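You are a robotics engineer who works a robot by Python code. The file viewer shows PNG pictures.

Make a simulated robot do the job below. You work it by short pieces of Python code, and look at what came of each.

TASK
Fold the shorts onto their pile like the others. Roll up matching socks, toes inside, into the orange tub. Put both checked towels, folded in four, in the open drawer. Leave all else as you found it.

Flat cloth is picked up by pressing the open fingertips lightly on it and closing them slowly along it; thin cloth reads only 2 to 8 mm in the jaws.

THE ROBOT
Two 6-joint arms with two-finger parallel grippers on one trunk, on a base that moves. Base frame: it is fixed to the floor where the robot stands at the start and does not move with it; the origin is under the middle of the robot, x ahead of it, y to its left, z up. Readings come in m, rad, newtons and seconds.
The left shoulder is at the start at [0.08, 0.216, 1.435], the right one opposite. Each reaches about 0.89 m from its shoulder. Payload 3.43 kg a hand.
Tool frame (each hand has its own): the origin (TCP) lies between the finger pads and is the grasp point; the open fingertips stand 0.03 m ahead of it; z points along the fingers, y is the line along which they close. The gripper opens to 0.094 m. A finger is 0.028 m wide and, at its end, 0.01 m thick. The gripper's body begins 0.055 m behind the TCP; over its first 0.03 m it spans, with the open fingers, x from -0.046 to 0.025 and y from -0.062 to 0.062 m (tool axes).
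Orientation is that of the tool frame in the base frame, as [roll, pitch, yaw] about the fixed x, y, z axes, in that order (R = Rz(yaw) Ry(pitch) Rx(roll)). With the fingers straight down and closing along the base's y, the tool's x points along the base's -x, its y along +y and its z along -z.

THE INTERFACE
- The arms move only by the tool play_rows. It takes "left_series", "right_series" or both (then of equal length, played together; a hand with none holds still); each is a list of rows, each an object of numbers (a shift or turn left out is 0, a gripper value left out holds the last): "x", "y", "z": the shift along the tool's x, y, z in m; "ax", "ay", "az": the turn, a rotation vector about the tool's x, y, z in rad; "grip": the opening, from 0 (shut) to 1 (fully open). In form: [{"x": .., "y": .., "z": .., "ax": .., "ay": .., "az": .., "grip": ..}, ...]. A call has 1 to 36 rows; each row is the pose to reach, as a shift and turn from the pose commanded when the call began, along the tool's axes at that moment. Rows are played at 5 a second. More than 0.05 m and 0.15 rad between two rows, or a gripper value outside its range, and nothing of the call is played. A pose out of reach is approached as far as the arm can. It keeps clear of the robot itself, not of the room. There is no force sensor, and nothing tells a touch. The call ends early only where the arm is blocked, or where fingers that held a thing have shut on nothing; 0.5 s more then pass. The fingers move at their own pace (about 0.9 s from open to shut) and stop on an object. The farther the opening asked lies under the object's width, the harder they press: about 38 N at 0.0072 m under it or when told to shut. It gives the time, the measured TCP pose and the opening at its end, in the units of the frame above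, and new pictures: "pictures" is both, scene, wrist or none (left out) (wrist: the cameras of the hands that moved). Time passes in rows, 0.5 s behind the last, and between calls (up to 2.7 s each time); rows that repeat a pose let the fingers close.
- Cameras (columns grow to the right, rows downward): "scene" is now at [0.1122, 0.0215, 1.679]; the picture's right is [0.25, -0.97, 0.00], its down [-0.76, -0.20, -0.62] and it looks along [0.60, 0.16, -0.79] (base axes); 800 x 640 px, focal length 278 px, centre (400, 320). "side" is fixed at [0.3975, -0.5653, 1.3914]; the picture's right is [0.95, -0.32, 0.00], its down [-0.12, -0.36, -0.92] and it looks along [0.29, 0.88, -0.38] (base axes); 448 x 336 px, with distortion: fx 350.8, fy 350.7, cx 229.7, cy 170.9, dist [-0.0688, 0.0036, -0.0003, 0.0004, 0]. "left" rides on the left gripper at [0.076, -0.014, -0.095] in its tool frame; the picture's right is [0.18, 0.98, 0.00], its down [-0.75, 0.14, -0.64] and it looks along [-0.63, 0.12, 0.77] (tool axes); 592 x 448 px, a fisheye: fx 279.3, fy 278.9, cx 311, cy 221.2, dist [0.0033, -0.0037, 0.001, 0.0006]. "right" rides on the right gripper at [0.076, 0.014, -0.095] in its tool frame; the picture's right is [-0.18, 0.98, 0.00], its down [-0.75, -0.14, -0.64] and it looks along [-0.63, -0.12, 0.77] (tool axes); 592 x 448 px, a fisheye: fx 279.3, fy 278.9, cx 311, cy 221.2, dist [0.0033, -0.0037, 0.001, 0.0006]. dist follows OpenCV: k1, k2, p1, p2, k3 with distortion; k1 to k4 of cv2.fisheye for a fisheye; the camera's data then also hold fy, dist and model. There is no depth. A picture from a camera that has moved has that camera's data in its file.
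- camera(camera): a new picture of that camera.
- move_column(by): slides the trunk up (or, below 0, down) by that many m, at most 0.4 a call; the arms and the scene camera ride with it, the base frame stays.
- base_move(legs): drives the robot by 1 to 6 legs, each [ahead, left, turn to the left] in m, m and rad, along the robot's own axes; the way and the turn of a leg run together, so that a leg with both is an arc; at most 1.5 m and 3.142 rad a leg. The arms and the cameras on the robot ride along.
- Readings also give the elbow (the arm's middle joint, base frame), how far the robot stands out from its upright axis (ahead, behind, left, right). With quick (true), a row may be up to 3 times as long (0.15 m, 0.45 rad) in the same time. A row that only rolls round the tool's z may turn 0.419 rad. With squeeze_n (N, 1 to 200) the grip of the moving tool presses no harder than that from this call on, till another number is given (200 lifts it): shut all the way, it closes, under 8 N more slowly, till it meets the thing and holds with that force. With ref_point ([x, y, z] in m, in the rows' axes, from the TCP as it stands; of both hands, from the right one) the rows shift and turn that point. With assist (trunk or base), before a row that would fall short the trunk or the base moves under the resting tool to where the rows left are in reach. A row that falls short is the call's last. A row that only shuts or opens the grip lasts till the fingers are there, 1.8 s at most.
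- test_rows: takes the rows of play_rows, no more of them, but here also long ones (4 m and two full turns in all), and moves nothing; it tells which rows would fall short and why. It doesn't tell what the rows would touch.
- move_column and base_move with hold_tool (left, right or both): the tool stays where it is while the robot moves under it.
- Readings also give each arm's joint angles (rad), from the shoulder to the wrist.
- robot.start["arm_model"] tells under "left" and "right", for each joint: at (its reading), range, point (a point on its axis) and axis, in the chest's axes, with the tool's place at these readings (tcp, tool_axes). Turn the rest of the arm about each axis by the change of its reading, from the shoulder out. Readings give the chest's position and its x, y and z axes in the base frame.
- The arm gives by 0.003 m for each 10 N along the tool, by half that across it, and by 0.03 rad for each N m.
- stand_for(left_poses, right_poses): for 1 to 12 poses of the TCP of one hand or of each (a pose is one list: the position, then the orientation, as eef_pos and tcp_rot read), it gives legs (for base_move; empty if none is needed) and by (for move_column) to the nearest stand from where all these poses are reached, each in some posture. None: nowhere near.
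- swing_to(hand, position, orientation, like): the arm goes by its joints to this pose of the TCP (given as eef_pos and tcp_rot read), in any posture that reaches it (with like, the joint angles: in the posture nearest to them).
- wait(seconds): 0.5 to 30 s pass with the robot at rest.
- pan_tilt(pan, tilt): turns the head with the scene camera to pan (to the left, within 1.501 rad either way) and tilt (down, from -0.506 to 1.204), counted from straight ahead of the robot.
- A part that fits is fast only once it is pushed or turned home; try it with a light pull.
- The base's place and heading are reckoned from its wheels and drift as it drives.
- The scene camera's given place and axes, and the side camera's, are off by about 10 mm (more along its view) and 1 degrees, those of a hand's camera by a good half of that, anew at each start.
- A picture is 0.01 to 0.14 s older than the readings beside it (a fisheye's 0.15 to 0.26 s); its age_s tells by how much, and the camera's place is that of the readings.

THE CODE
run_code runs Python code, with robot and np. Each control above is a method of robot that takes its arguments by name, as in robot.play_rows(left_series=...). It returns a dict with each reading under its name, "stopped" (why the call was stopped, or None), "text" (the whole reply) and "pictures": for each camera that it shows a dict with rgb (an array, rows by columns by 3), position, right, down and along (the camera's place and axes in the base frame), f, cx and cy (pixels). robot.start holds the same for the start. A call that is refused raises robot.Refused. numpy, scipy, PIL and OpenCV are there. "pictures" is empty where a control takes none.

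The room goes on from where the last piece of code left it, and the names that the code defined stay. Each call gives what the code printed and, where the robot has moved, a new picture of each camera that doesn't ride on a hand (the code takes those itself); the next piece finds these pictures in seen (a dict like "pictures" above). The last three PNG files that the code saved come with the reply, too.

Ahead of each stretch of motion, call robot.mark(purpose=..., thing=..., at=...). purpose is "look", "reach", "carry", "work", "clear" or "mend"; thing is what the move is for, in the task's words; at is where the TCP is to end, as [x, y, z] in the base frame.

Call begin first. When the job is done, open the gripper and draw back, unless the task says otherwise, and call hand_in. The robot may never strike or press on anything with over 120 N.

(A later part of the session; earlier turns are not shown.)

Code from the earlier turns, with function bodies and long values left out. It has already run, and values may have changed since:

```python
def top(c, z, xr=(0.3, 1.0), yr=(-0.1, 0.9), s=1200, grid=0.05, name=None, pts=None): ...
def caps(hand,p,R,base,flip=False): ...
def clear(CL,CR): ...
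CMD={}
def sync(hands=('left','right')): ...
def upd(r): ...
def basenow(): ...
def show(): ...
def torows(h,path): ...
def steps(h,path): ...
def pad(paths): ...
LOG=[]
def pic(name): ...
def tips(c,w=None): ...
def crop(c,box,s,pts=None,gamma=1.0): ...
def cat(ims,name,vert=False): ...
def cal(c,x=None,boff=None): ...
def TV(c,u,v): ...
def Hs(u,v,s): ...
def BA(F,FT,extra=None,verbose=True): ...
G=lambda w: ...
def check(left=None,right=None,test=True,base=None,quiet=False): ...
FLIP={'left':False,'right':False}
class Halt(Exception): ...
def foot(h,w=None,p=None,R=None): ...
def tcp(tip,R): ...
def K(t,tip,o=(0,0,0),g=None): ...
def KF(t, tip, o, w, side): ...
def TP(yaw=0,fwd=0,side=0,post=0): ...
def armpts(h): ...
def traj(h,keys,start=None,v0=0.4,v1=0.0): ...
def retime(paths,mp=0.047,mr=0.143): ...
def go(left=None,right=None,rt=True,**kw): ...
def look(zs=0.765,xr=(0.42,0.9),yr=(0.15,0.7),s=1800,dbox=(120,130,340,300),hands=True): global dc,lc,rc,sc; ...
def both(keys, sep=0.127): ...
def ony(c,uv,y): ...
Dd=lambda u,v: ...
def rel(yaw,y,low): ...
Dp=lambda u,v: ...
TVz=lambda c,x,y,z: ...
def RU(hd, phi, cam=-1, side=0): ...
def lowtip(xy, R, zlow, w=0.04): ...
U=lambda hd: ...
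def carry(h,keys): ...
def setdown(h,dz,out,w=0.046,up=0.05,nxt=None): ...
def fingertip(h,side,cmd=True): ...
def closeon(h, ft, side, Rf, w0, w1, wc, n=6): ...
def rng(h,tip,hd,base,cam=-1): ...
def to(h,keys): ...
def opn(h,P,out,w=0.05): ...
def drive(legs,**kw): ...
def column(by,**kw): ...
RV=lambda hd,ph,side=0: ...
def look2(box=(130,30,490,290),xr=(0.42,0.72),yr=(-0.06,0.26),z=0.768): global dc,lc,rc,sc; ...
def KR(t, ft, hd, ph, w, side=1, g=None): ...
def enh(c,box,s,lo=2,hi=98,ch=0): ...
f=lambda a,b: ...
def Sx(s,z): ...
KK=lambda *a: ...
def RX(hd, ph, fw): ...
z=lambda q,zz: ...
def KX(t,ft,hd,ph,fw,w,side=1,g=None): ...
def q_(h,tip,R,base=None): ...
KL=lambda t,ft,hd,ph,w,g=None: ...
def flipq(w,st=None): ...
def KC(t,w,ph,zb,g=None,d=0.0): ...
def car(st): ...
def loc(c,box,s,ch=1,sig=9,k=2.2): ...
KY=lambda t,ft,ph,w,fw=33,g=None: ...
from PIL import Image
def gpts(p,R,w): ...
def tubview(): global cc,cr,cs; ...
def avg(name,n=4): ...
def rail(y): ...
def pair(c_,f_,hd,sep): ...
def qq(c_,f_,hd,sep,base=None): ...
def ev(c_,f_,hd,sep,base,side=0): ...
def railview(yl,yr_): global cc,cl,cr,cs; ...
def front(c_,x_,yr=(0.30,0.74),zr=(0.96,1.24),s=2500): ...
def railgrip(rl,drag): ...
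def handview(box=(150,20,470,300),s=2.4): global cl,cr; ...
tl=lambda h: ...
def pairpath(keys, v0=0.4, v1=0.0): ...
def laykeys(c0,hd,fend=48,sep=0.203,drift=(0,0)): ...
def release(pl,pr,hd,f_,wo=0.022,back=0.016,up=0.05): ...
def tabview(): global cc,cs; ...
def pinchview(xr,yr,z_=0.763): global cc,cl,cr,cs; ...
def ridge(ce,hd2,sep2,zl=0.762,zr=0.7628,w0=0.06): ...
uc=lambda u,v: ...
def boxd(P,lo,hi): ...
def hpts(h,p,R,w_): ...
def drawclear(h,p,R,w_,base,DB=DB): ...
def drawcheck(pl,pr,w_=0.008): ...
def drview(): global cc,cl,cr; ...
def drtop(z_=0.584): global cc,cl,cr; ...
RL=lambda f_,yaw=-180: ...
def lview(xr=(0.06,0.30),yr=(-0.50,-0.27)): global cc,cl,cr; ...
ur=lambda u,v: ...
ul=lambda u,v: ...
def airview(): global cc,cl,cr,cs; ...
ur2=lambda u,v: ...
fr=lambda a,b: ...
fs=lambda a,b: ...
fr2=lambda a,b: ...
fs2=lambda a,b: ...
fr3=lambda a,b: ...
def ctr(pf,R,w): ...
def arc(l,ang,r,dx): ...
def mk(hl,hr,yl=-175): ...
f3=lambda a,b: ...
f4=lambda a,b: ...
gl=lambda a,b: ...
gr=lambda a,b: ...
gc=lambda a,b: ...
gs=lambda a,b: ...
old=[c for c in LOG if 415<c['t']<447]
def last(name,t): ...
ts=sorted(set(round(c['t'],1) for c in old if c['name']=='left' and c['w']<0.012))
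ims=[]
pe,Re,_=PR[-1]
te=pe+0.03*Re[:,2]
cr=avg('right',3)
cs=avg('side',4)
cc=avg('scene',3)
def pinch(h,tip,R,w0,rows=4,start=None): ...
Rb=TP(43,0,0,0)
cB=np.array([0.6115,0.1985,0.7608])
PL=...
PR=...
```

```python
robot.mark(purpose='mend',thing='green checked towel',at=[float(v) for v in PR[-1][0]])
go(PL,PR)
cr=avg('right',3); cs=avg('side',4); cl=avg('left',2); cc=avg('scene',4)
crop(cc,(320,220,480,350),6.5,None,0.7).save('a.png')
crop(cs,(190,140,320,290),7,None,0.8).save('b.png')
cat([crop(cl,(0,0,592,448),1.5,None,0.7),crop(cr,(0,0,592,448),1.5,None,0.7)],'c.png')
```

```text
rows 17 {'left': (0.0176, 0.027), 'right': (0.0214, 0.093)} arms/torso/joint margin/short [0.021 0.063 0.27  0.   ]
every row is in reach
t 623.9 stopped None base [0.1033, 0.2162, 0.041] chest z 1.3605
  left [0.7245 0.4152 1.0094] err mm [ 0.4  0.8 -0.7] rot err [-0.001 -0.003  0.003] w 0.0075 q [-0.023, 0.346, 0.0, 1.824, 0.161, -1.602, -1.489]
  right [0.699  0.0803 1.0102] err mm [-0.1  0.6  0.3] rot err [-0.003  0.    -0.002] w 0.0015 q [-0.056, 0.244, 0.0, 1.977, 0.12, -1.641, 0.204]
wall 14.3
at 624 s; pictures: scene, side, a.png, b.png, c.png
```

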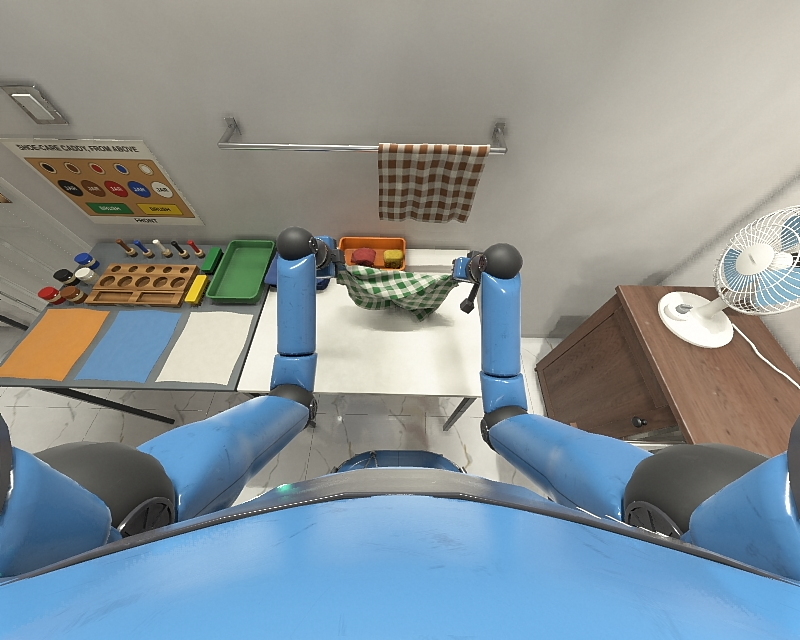

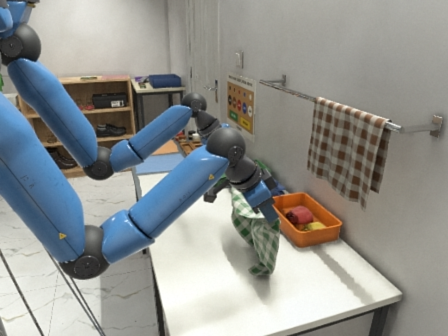

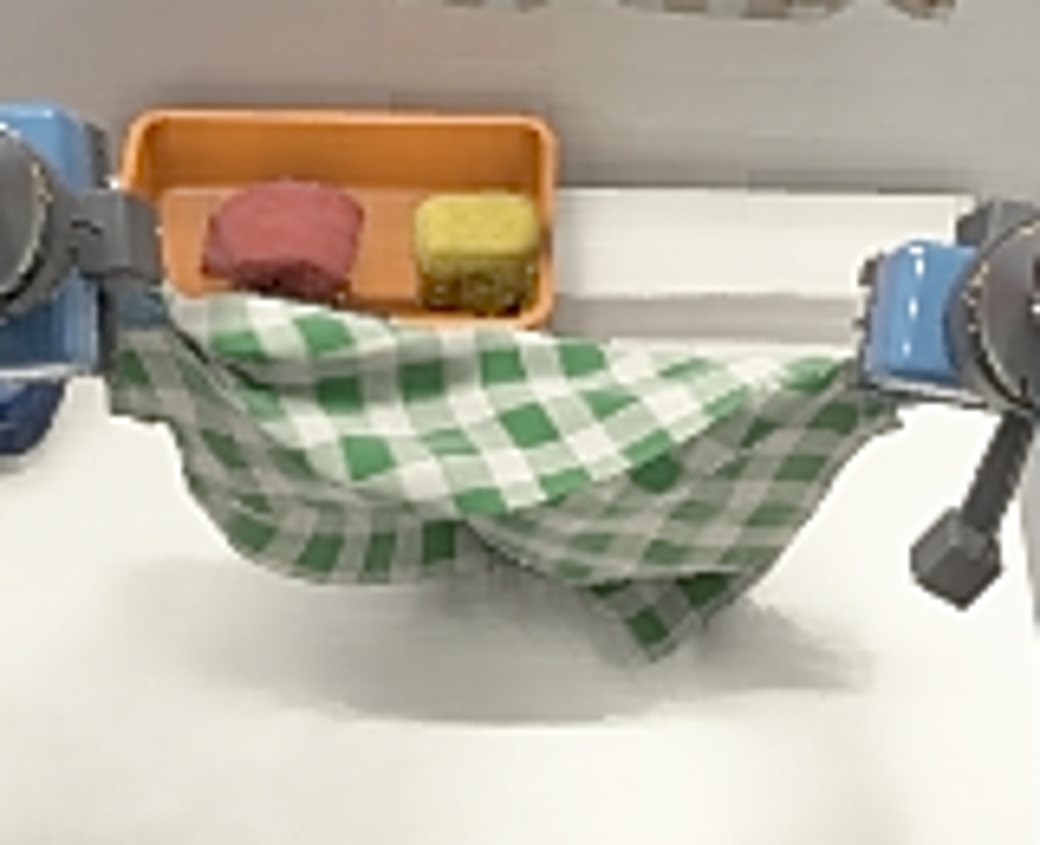

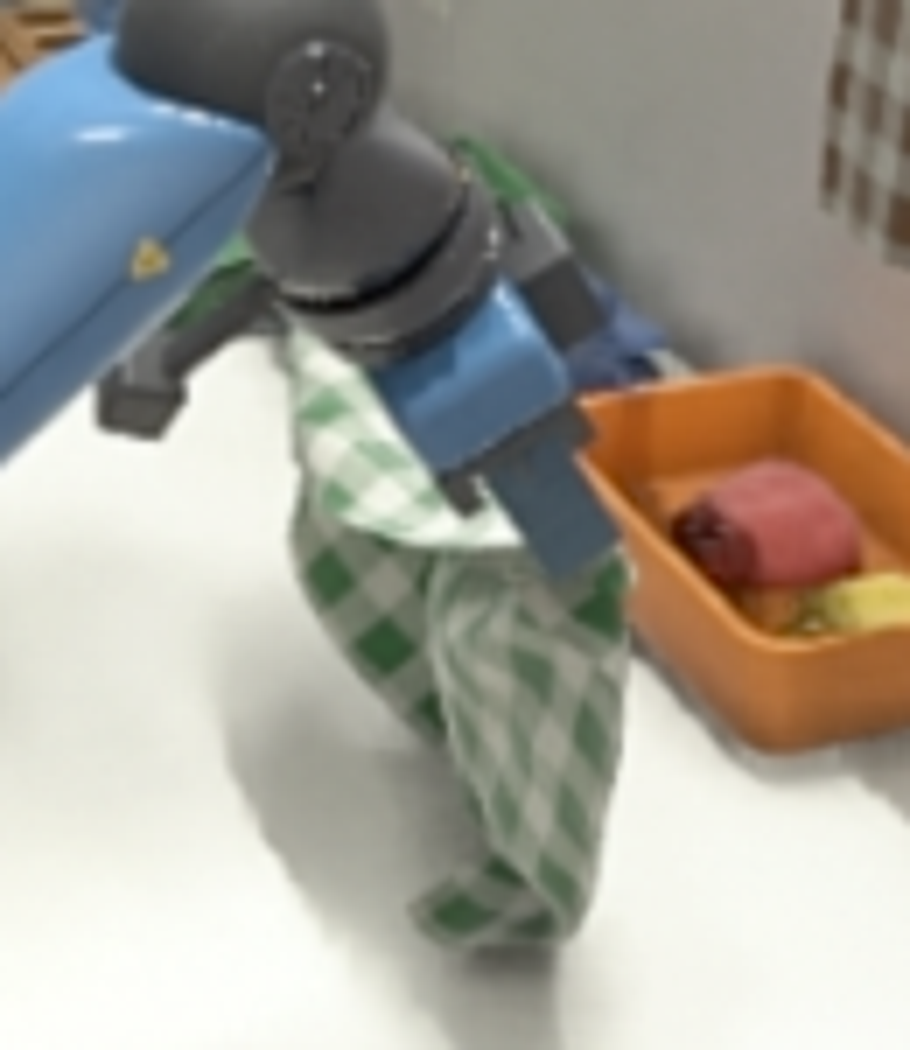

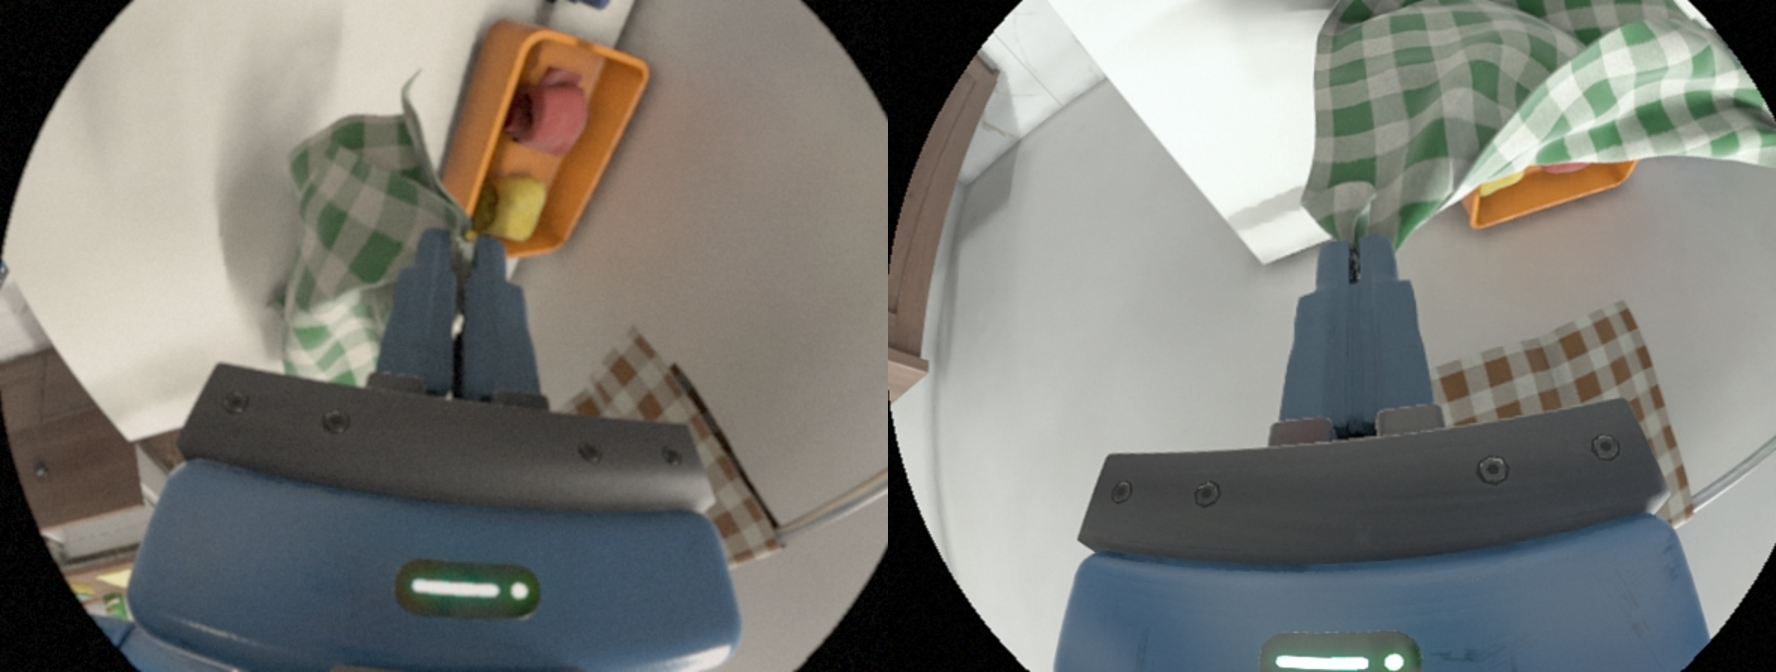

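```python
SL=[(4,(0.755,0.40,1.02),32),(8,(0.735,0.395,0.985),32),(13,(0.665,0.385,0.905),28),(18,(0.60,0.375,0.825),20),(22,(0.565,0.37,0.778),12)]
SR=[(4,(0.745,0.075,1.035),32),(8,(0.725,0.07,0.995),32),(13,(0.65,0.06,0.915),28),(18,(0.58,0.05,0.84),22),(22,(0.535,0.045,0.795),16)]
PL=traj('left',[K(t,c_,TP(-90,f_,-10,0),0.0) for t,c_,f_ in SL]); PR=traj('right',[K(t,c_,TP(0,f_,12*(1-t/22),t),0.0) for t,c_,f_ in SR])
pe,Re,_=PL[-1]; te=pe+0.03*Re[:,2]
PL+=traj('left',[K(2,te,Re,G(0.03)),K(6,te+[-0.005,0.01,0.05],TP(-95,12,-8,0),G(0.034)),K(14,(0.66,0.33,0.87),TP(-150,16,0,10),G(0.03))],start=PL[-1],v0=0)
robot.mark(purpose='mend',thing='green checked towel',at=[float(v) for v in te])
go(PL,PR)
cs=avg('side',4); cl=avg('left',2); cc=avg('scene',4)
top(cal(cc),0.763,(0.44,0.90),(-0.04,0.50),s=1900,name='a.png')
crop(cs,(150,190,330,330),6,None,0.8).save('b.png')
crop(cl,(0,0,592,448),1.8,None,0.7).save('c.png')
```

```text
rows 37 {'left': (0.0227, 0.139), 'right': (0.0233, 0.04)} arms/torso/joint margin/short [0.214 0.015 0.251 0.   ]
every row is in reach
t 632.8 stopped None base [0.1033, 0.2162, 0.041] chest z 1.3605
  left [0.6521 0.3286 0.8986] err mm [ 0.2  0.  -0.2] rot err [ 0.001 -0.002  0.001] w 0.0305 q [-0.316, 0.253, 0.0, 1.676, -0.122, -1.672, -2.199]
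  right [0.5272 0.0421 0.8244] err mm [-0.1  0.2  0.6] rot err [-0.002 -0.     0.001] w 0.0015 q [-0.014, -0.206, 0.0, 1.965, 0.087, -1.494, -0.323]
wall 26.6
at 633 s; pictures: scene, side, a.png, b.png, c.png
```

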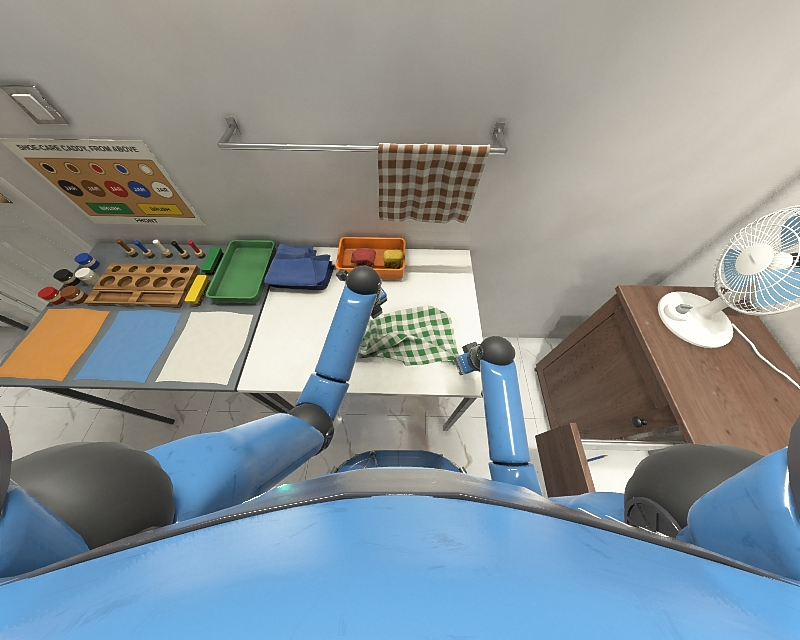

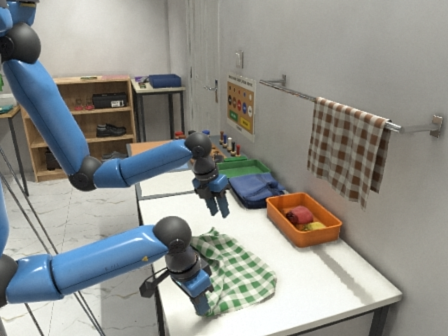

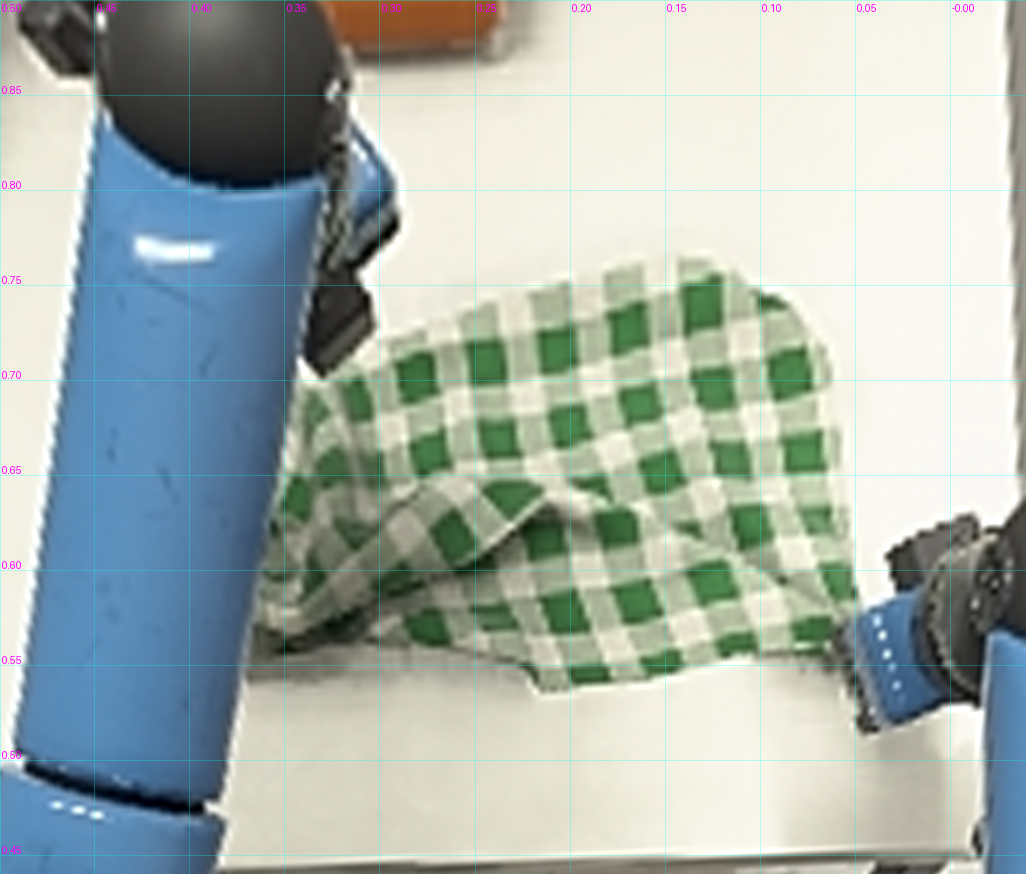

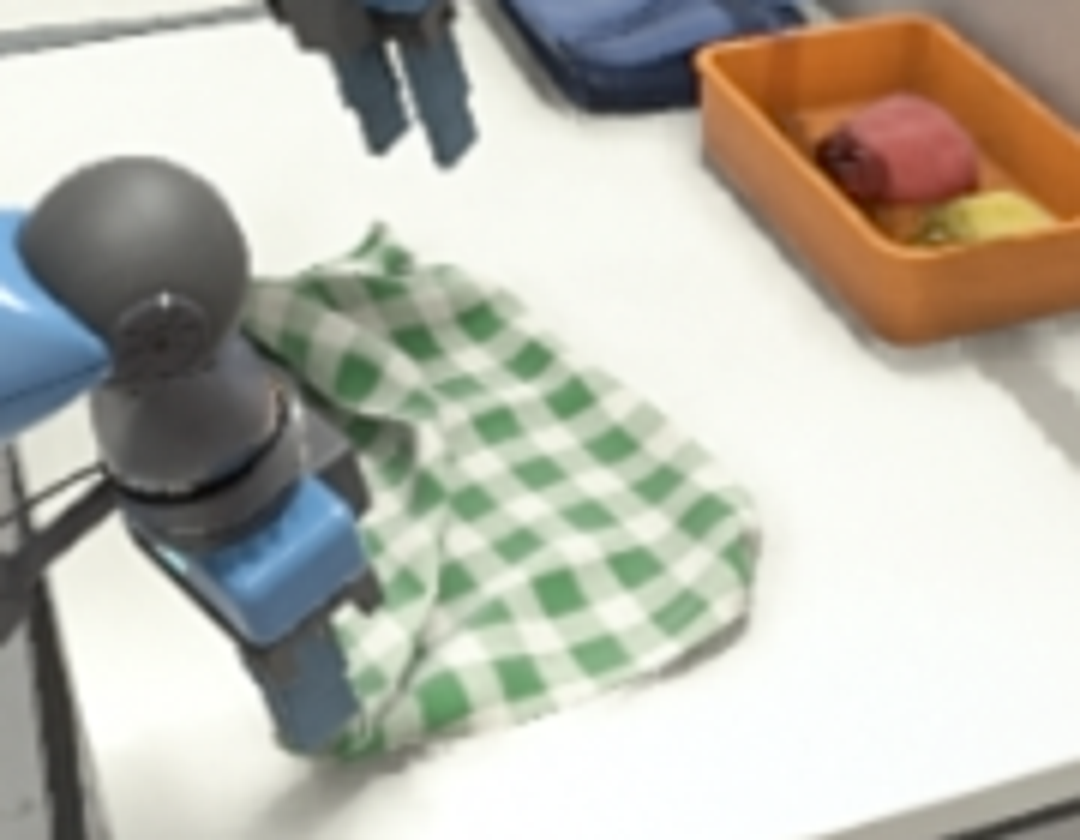

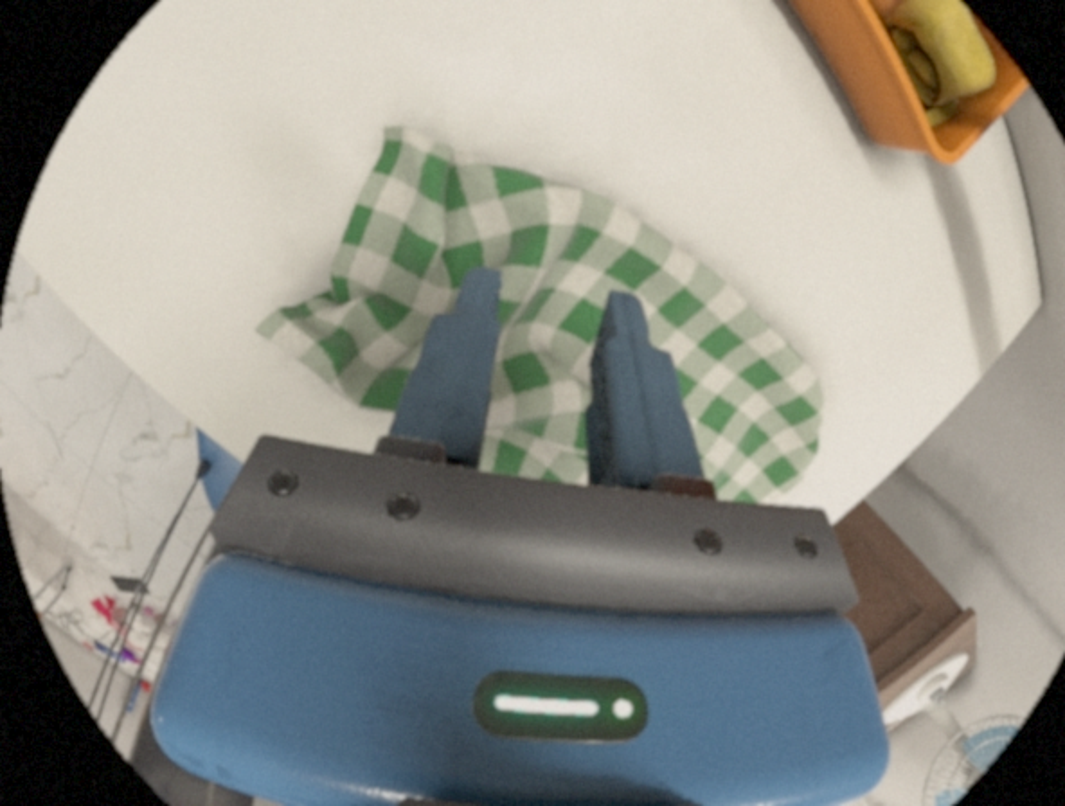

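```python
cl=avg('left',5); cr=avg('right',4); cc=avg('scene',8)
top(cal(cl),0.764,(0.50,0.82),(0.04,0.48),s=2600,grid=0.02,name='a.png')
top(cal(cr),0.764,(0.48,0.80),(0.0,0.44),s=2600,grid=0.02,name='b.png')
top(cal(cc),0.764,(0.50,0.80),(0.03,0.40),s=3000,grid=0.02,name='c.png')
```

```text
at 633 s; pictures: a.png, b.png, c.png
```

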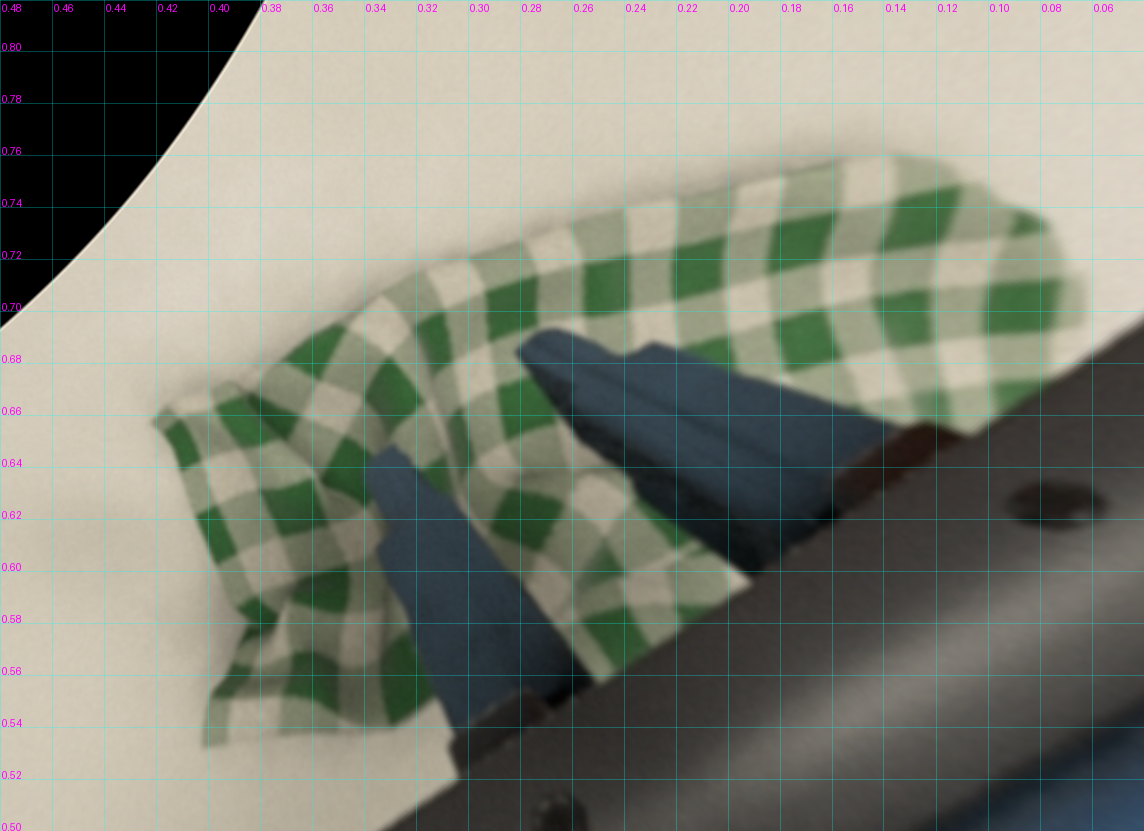

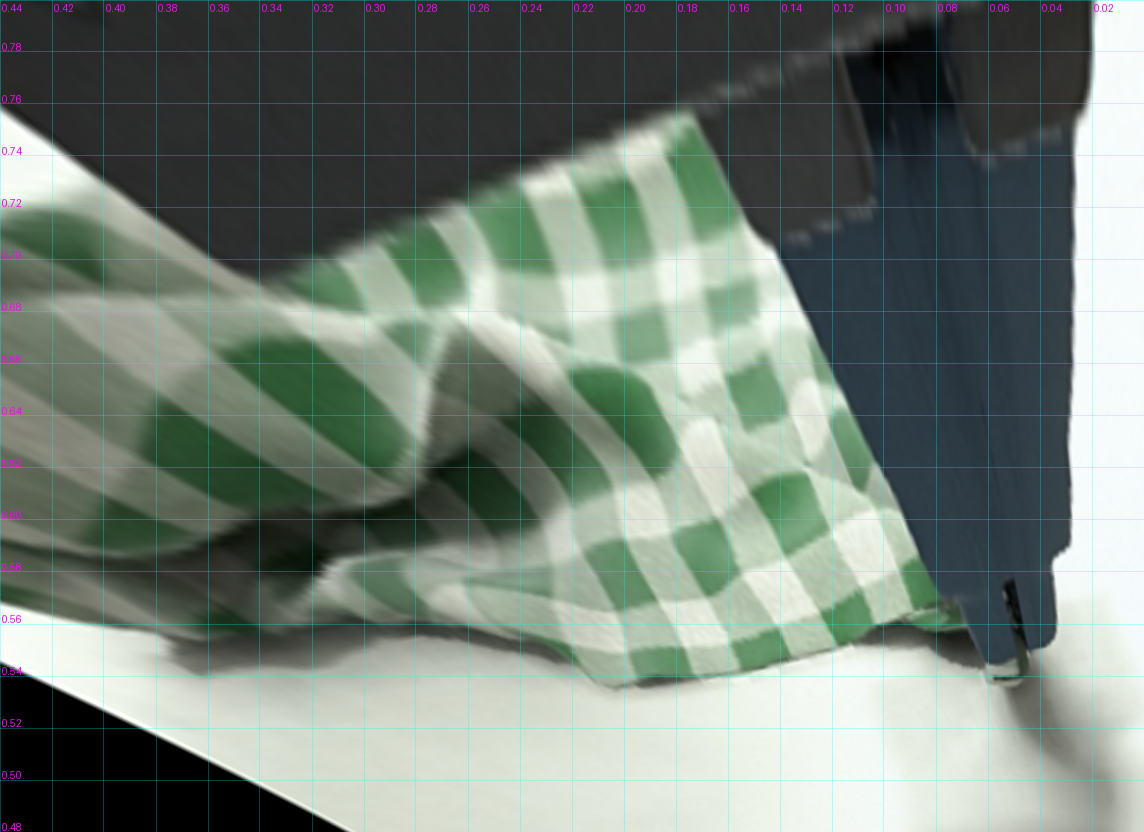

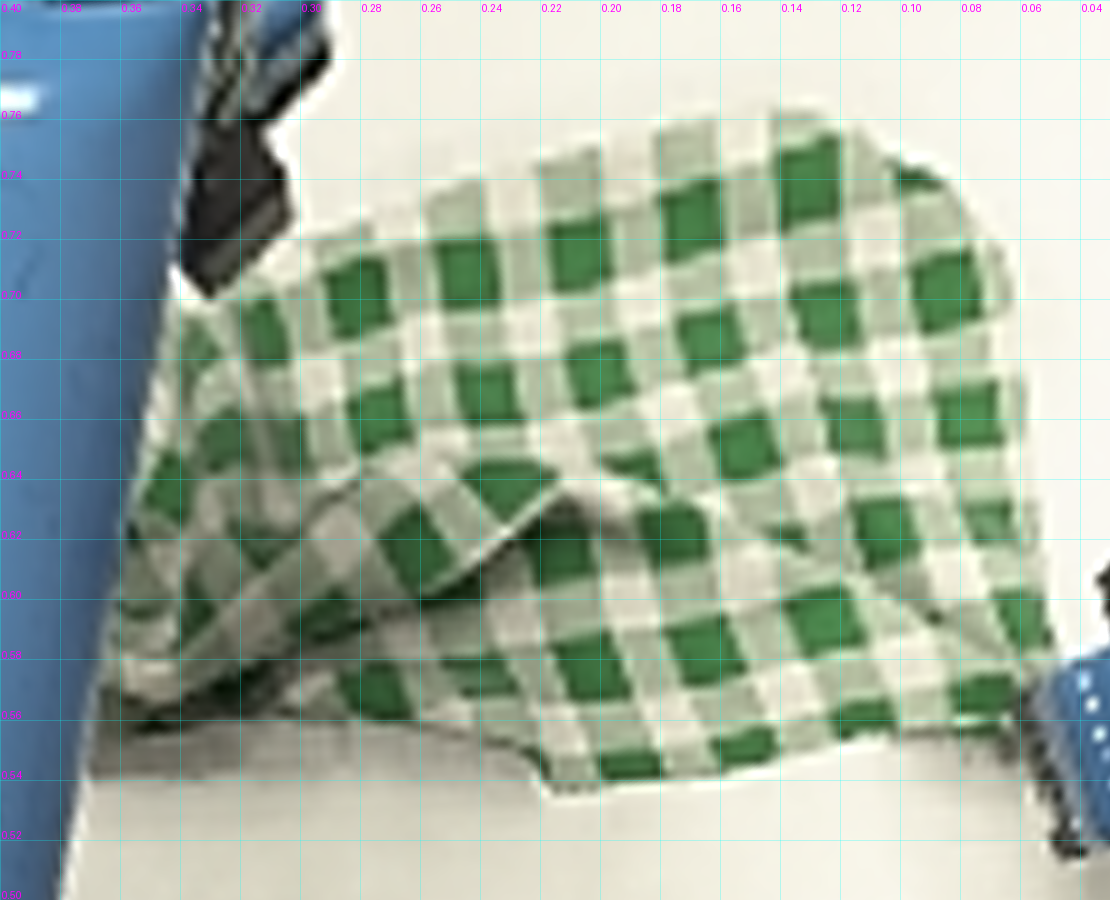

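```python
r0=tl('right'); Rr_=CMD['right'][1]; Rn=TP(0,14,0,10); Rf=TP(-180,0,0,8)
PR=traj('right',[K(2,r0+[0,0,-0.014],Rr_,0.0),K(5,r0+[0,0,-0.016],Rr_,G(0.026)),K(8,r0+[0.002,0.0,0.025],Rr_,G(0.028)),K(13,(0.56,0.15,0.84),TP(0,15,0,15),G(0.028)),K(18,(0.58,0.232,0.80),Rn,G(0.028))])
PL=traj('left',[K(6,(0.68,0.31,0.86),TP(-165,10,0,10),G(0.028)),K(16,(0.708,0.27,0.795),Rf,G(0.028))])
if check(PL,PR):
    robot.mark(purpose='reach',thing='green checked towel',at=[float(v) for v in PL[-1][0]])
    go(PL,PR)
    cl=avg('left',4); cr=avg('right',4)
    pts=[q for h in('left','right') for q in foot(h)]
    top(cal(cl),0.763,(0.62,0.78),(0.10,0.42),s=3400,grid=0.02,name='a.png',pts=pts)
    top(cal(cr),0.763,(0.50,0.68),(0.02,0.34),s=3400,grid=0.02,name='b.png',pts=pts)
    crop(cr,(100,0,520,320),2.4,None,0.7).rotate(180).save('c.png')
```

```text
rows 18 {'left': (0.0113, 0.056), 'right': (0.0285, 0.032)} arms/torso/joint margin/short [-0.005  0.015  0.301  0.   ]
every row is in reach
rows 18 {'left': (0.0113, 0.056), 'right': (0.0285, 0.032)} arms/torso/joint margin/short [-0.005  0.015  0.301  0.   ]
every row is in reach
t 636.8 stopped None base [0.1033, 0.2162, 0.041] chest z 1.3605
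  left [0.7083 0.2697 0.8247] err mm [ 0.3 -0.3 -0.3] rot err [ 0.004 -0.001  0.005] w 0.0275 q [-0.347, 0.634, 0.0, 0.862, -0.003, -1.496, -2.695]
  right [0.5726 0.2316 0.8296] err mm [-0.3  0.9  0.5] rot err [ 0.     0.    -0.002] w 0.0265 q [-0.539, 0.11, 0.0, 1.653, -0.096, -1.538, 0.403]
wall 5.3
at 637 s; pictures: scene, side, a.png, b.png, c.png
```

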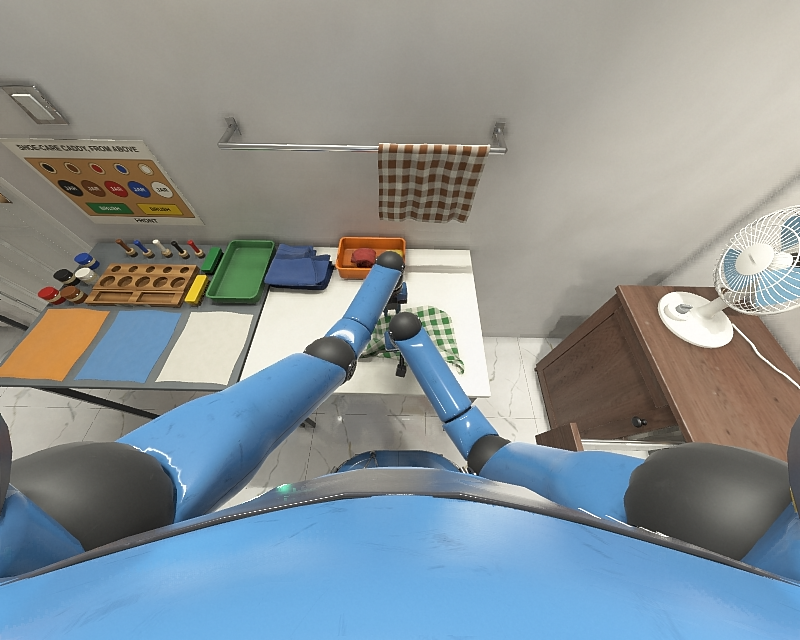

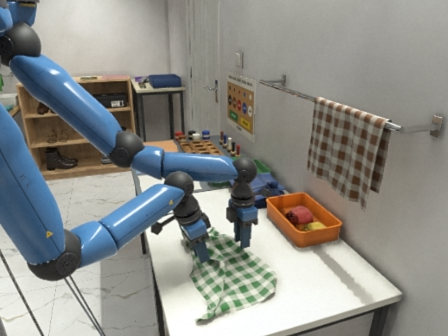

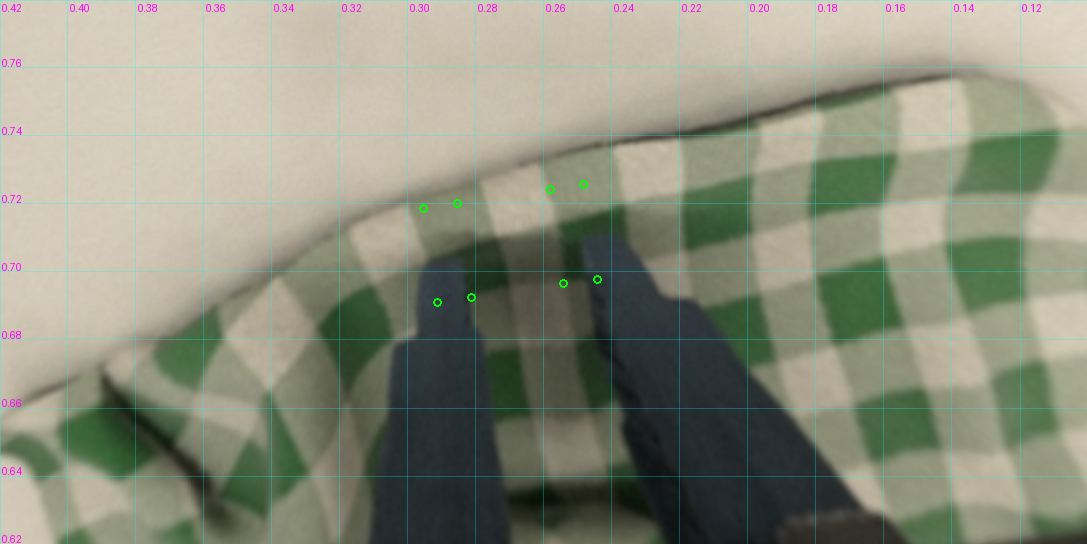

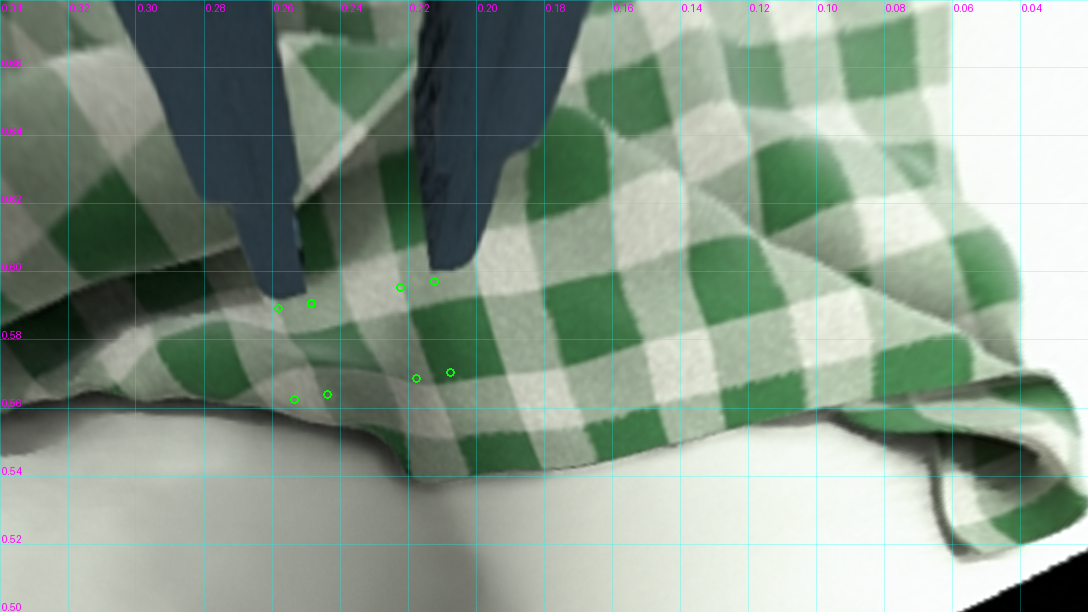

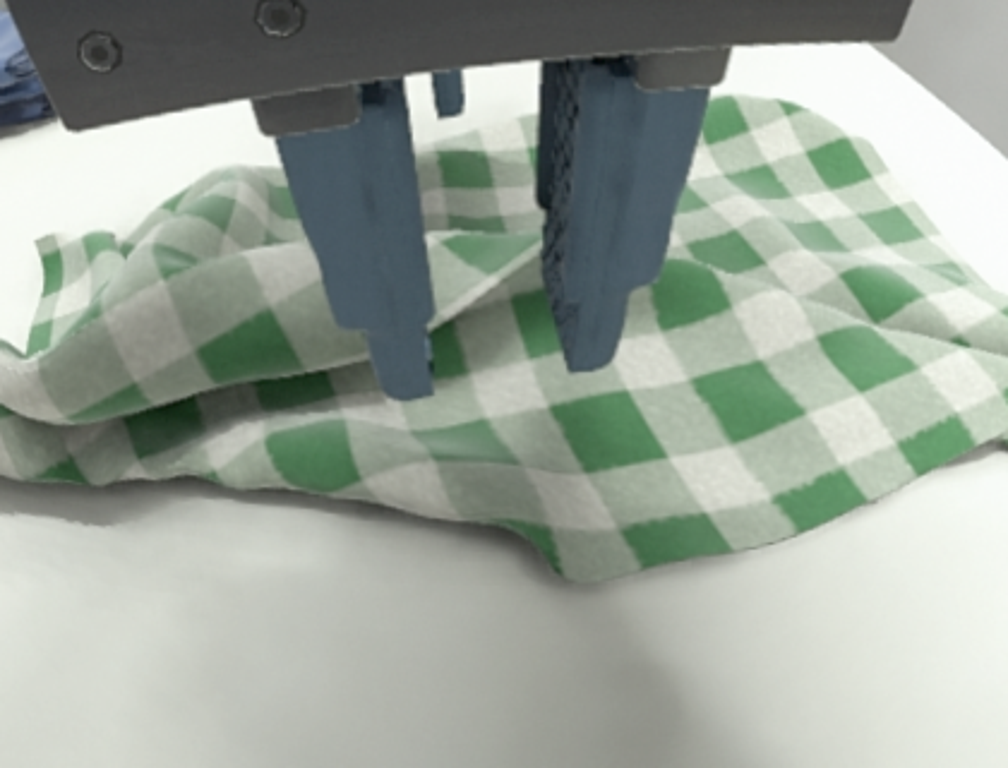

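```python
cr=avg('right',6); cs=avg('side',8); cc=avg('scene',8)
crop(cr,(0,40,260,300),4.2,None,0.7).rotate(180).save('a.png')
crop(cs,(185,255,285,330),11,None,0.8).save('b.png')
crop(cc,(400,300,480,380),13,None,0.8).save('c.png')
```

```text
at 637 s; pictures: a.png, b.png, c.png
```

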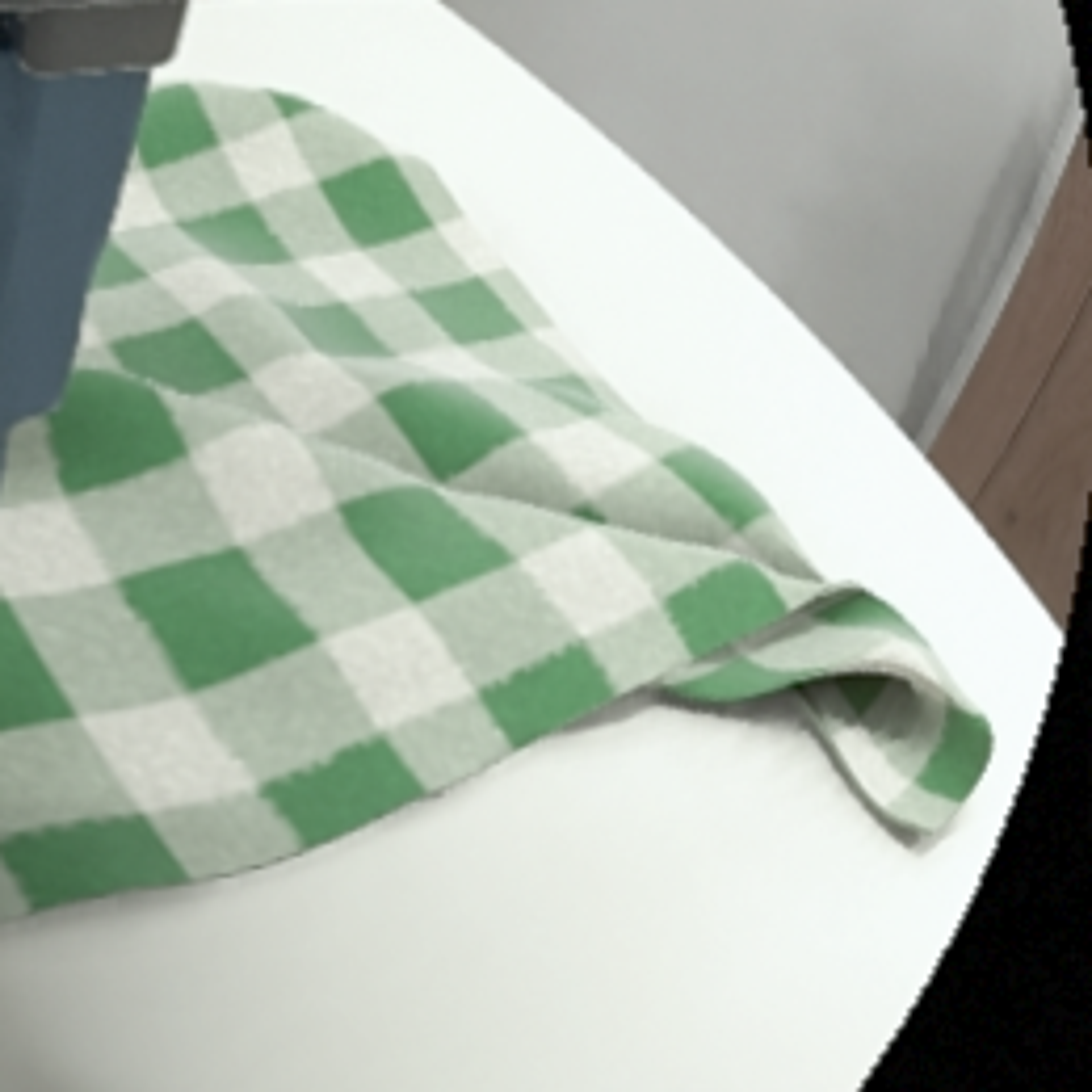

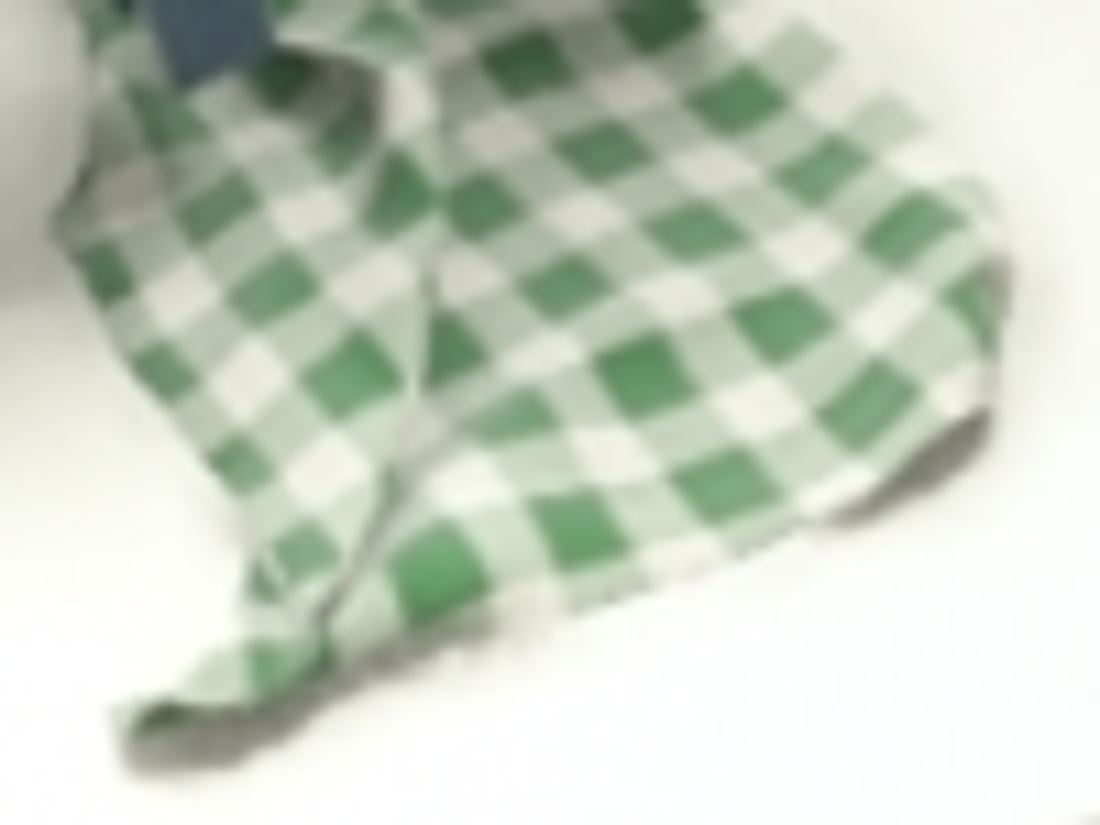

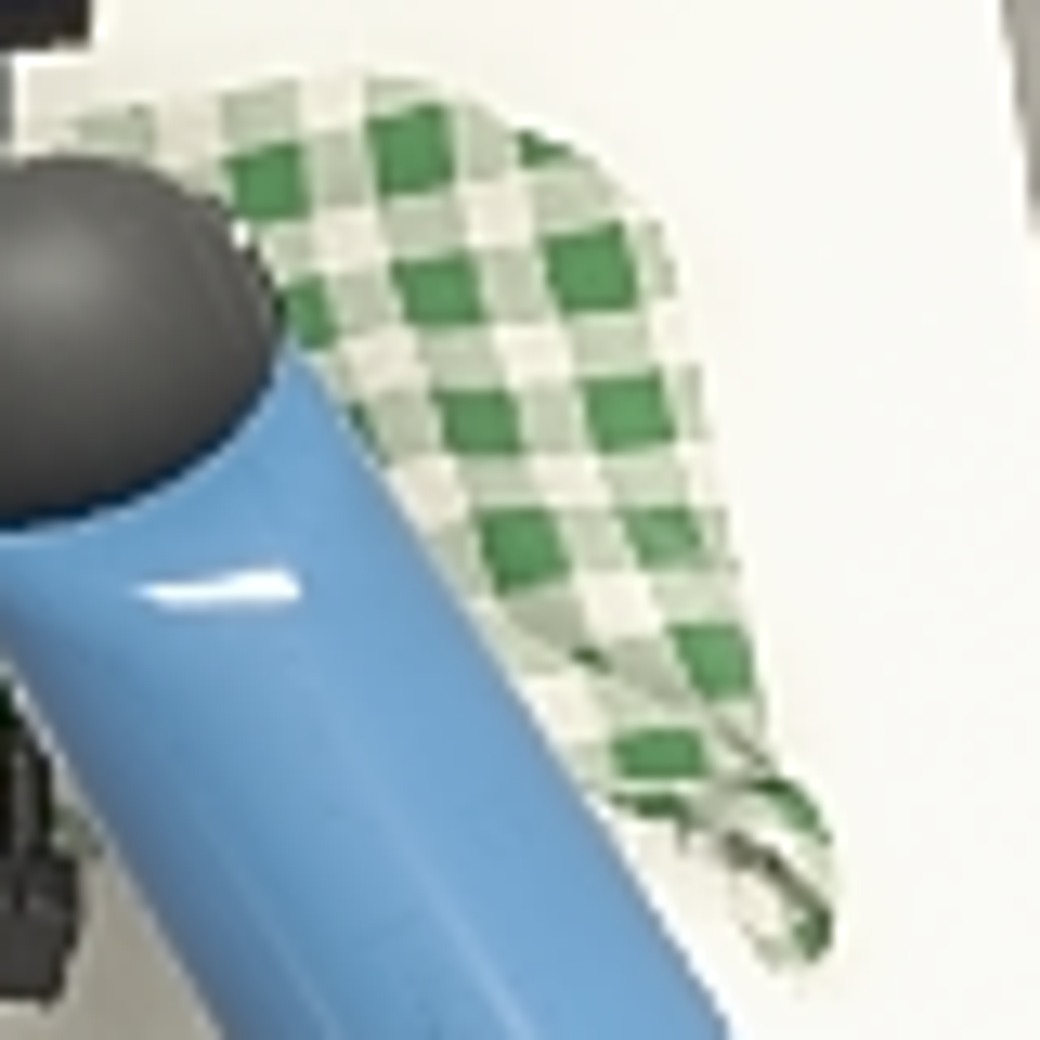

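```python
def safe(PL=None,PR=None):
    paths,n=pad({h:p for h,p in(('left',PL),('right',PR)) if p}); b=basenow(); o=[]
    for i in range(n):
        C={h:caps(h,*(paths[h][i][:2] if h in paths else CMD[h]),b,FLIP[h])[0] for h in('left','right')}; o.append(clear(C['left'],C['right']))
    print('clear',np.round(o,3)[::max(1,n//12)],round(o[-1],3)); return min(o)
Rn=TP(0,14,0,16); Rf=TP(-180,0,0,6); cN=np.array([0.565,0.186,0.7638]); cF=np.array([0.712,0.2725,0.7608])
PR=traj('right',[K(4,cN+[0,0.004,0.025],Rn,G(0.026))],v1=0.8); PR+=pinch('right',cN,Rn,0.026,rows=3,start=PR[-1])
PL=traj('left',[K(4,cF+[0,0,0.025],Rf,G(0.026))],v1=0.8); PL+=pinch('left',cF,Rf,0.026,rows=3,start=PL[-1])
PR+=traj('right',[K(8,(0.527,0.172,0.80),TP(0,18,0,22),0.0)],start=PR[-1],v0=0.3)
PL+=traj('left',[K(8,(0.728,0.272,0.80),TP(-180,6,0,22),0.0)],start=PL[-1],v0=0.3)
safe(PL,PR)
robot.mark(purpose='mend',thing='green checked towel',at=[float(v) for v in PL[-1][0]])
go(PL,PR,squeeze_n=200)
cl=avg('left',4); cr=avg('right',4); cs=avg('side',6)
crop(cr,(20,0,592,340),1.9,None,0.7).rotate(180).save('a.png')
crop(cs,(165,205,295,325),8,None,0.8).save('b.png')
crop(cl,(20,40,592,340),1.9,None,0.7).save('c.png')
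```

```text
clear [0.005 0.019 0.035 0.048 0.051 0.055 0.058 0.058 0.058 0.058 0.058 0.059
 0.062 0.067 0.072 0.077 0.08  0.083 0.083] 0.083
rows 19 {'left': (0.0113, 0.053), 'right': (0.014, 0.031)} arms/torso/joint margin/short [0.005 0.027 0.26  0.   ]
every row is in reach
t 642.4 stopped None base [0.1033, 0.2162, 0.041] chest z 1.3605
  left [0.7258 0.2707 0.8297] err mm [ 0.7 -0.1 -0.1] rot err [ 0.    -0.002 -0.   ] w 0.0 q [-0.36, 0.63, 0.0, 0.881, -0.068, -1.429, -2.436]
  right [0.518  0.1687 0.8292] err mm [-0.4  0.2  0.7] rot err [-0.002  0.001 -0.004] w 0.0022 q [-0.443, -0.152, 0.0, 1.925, -0.035, -1.463, 0.105]
wall 16.9
at 642 s; pictures: scene, side, a.png, b.png, c.png
```

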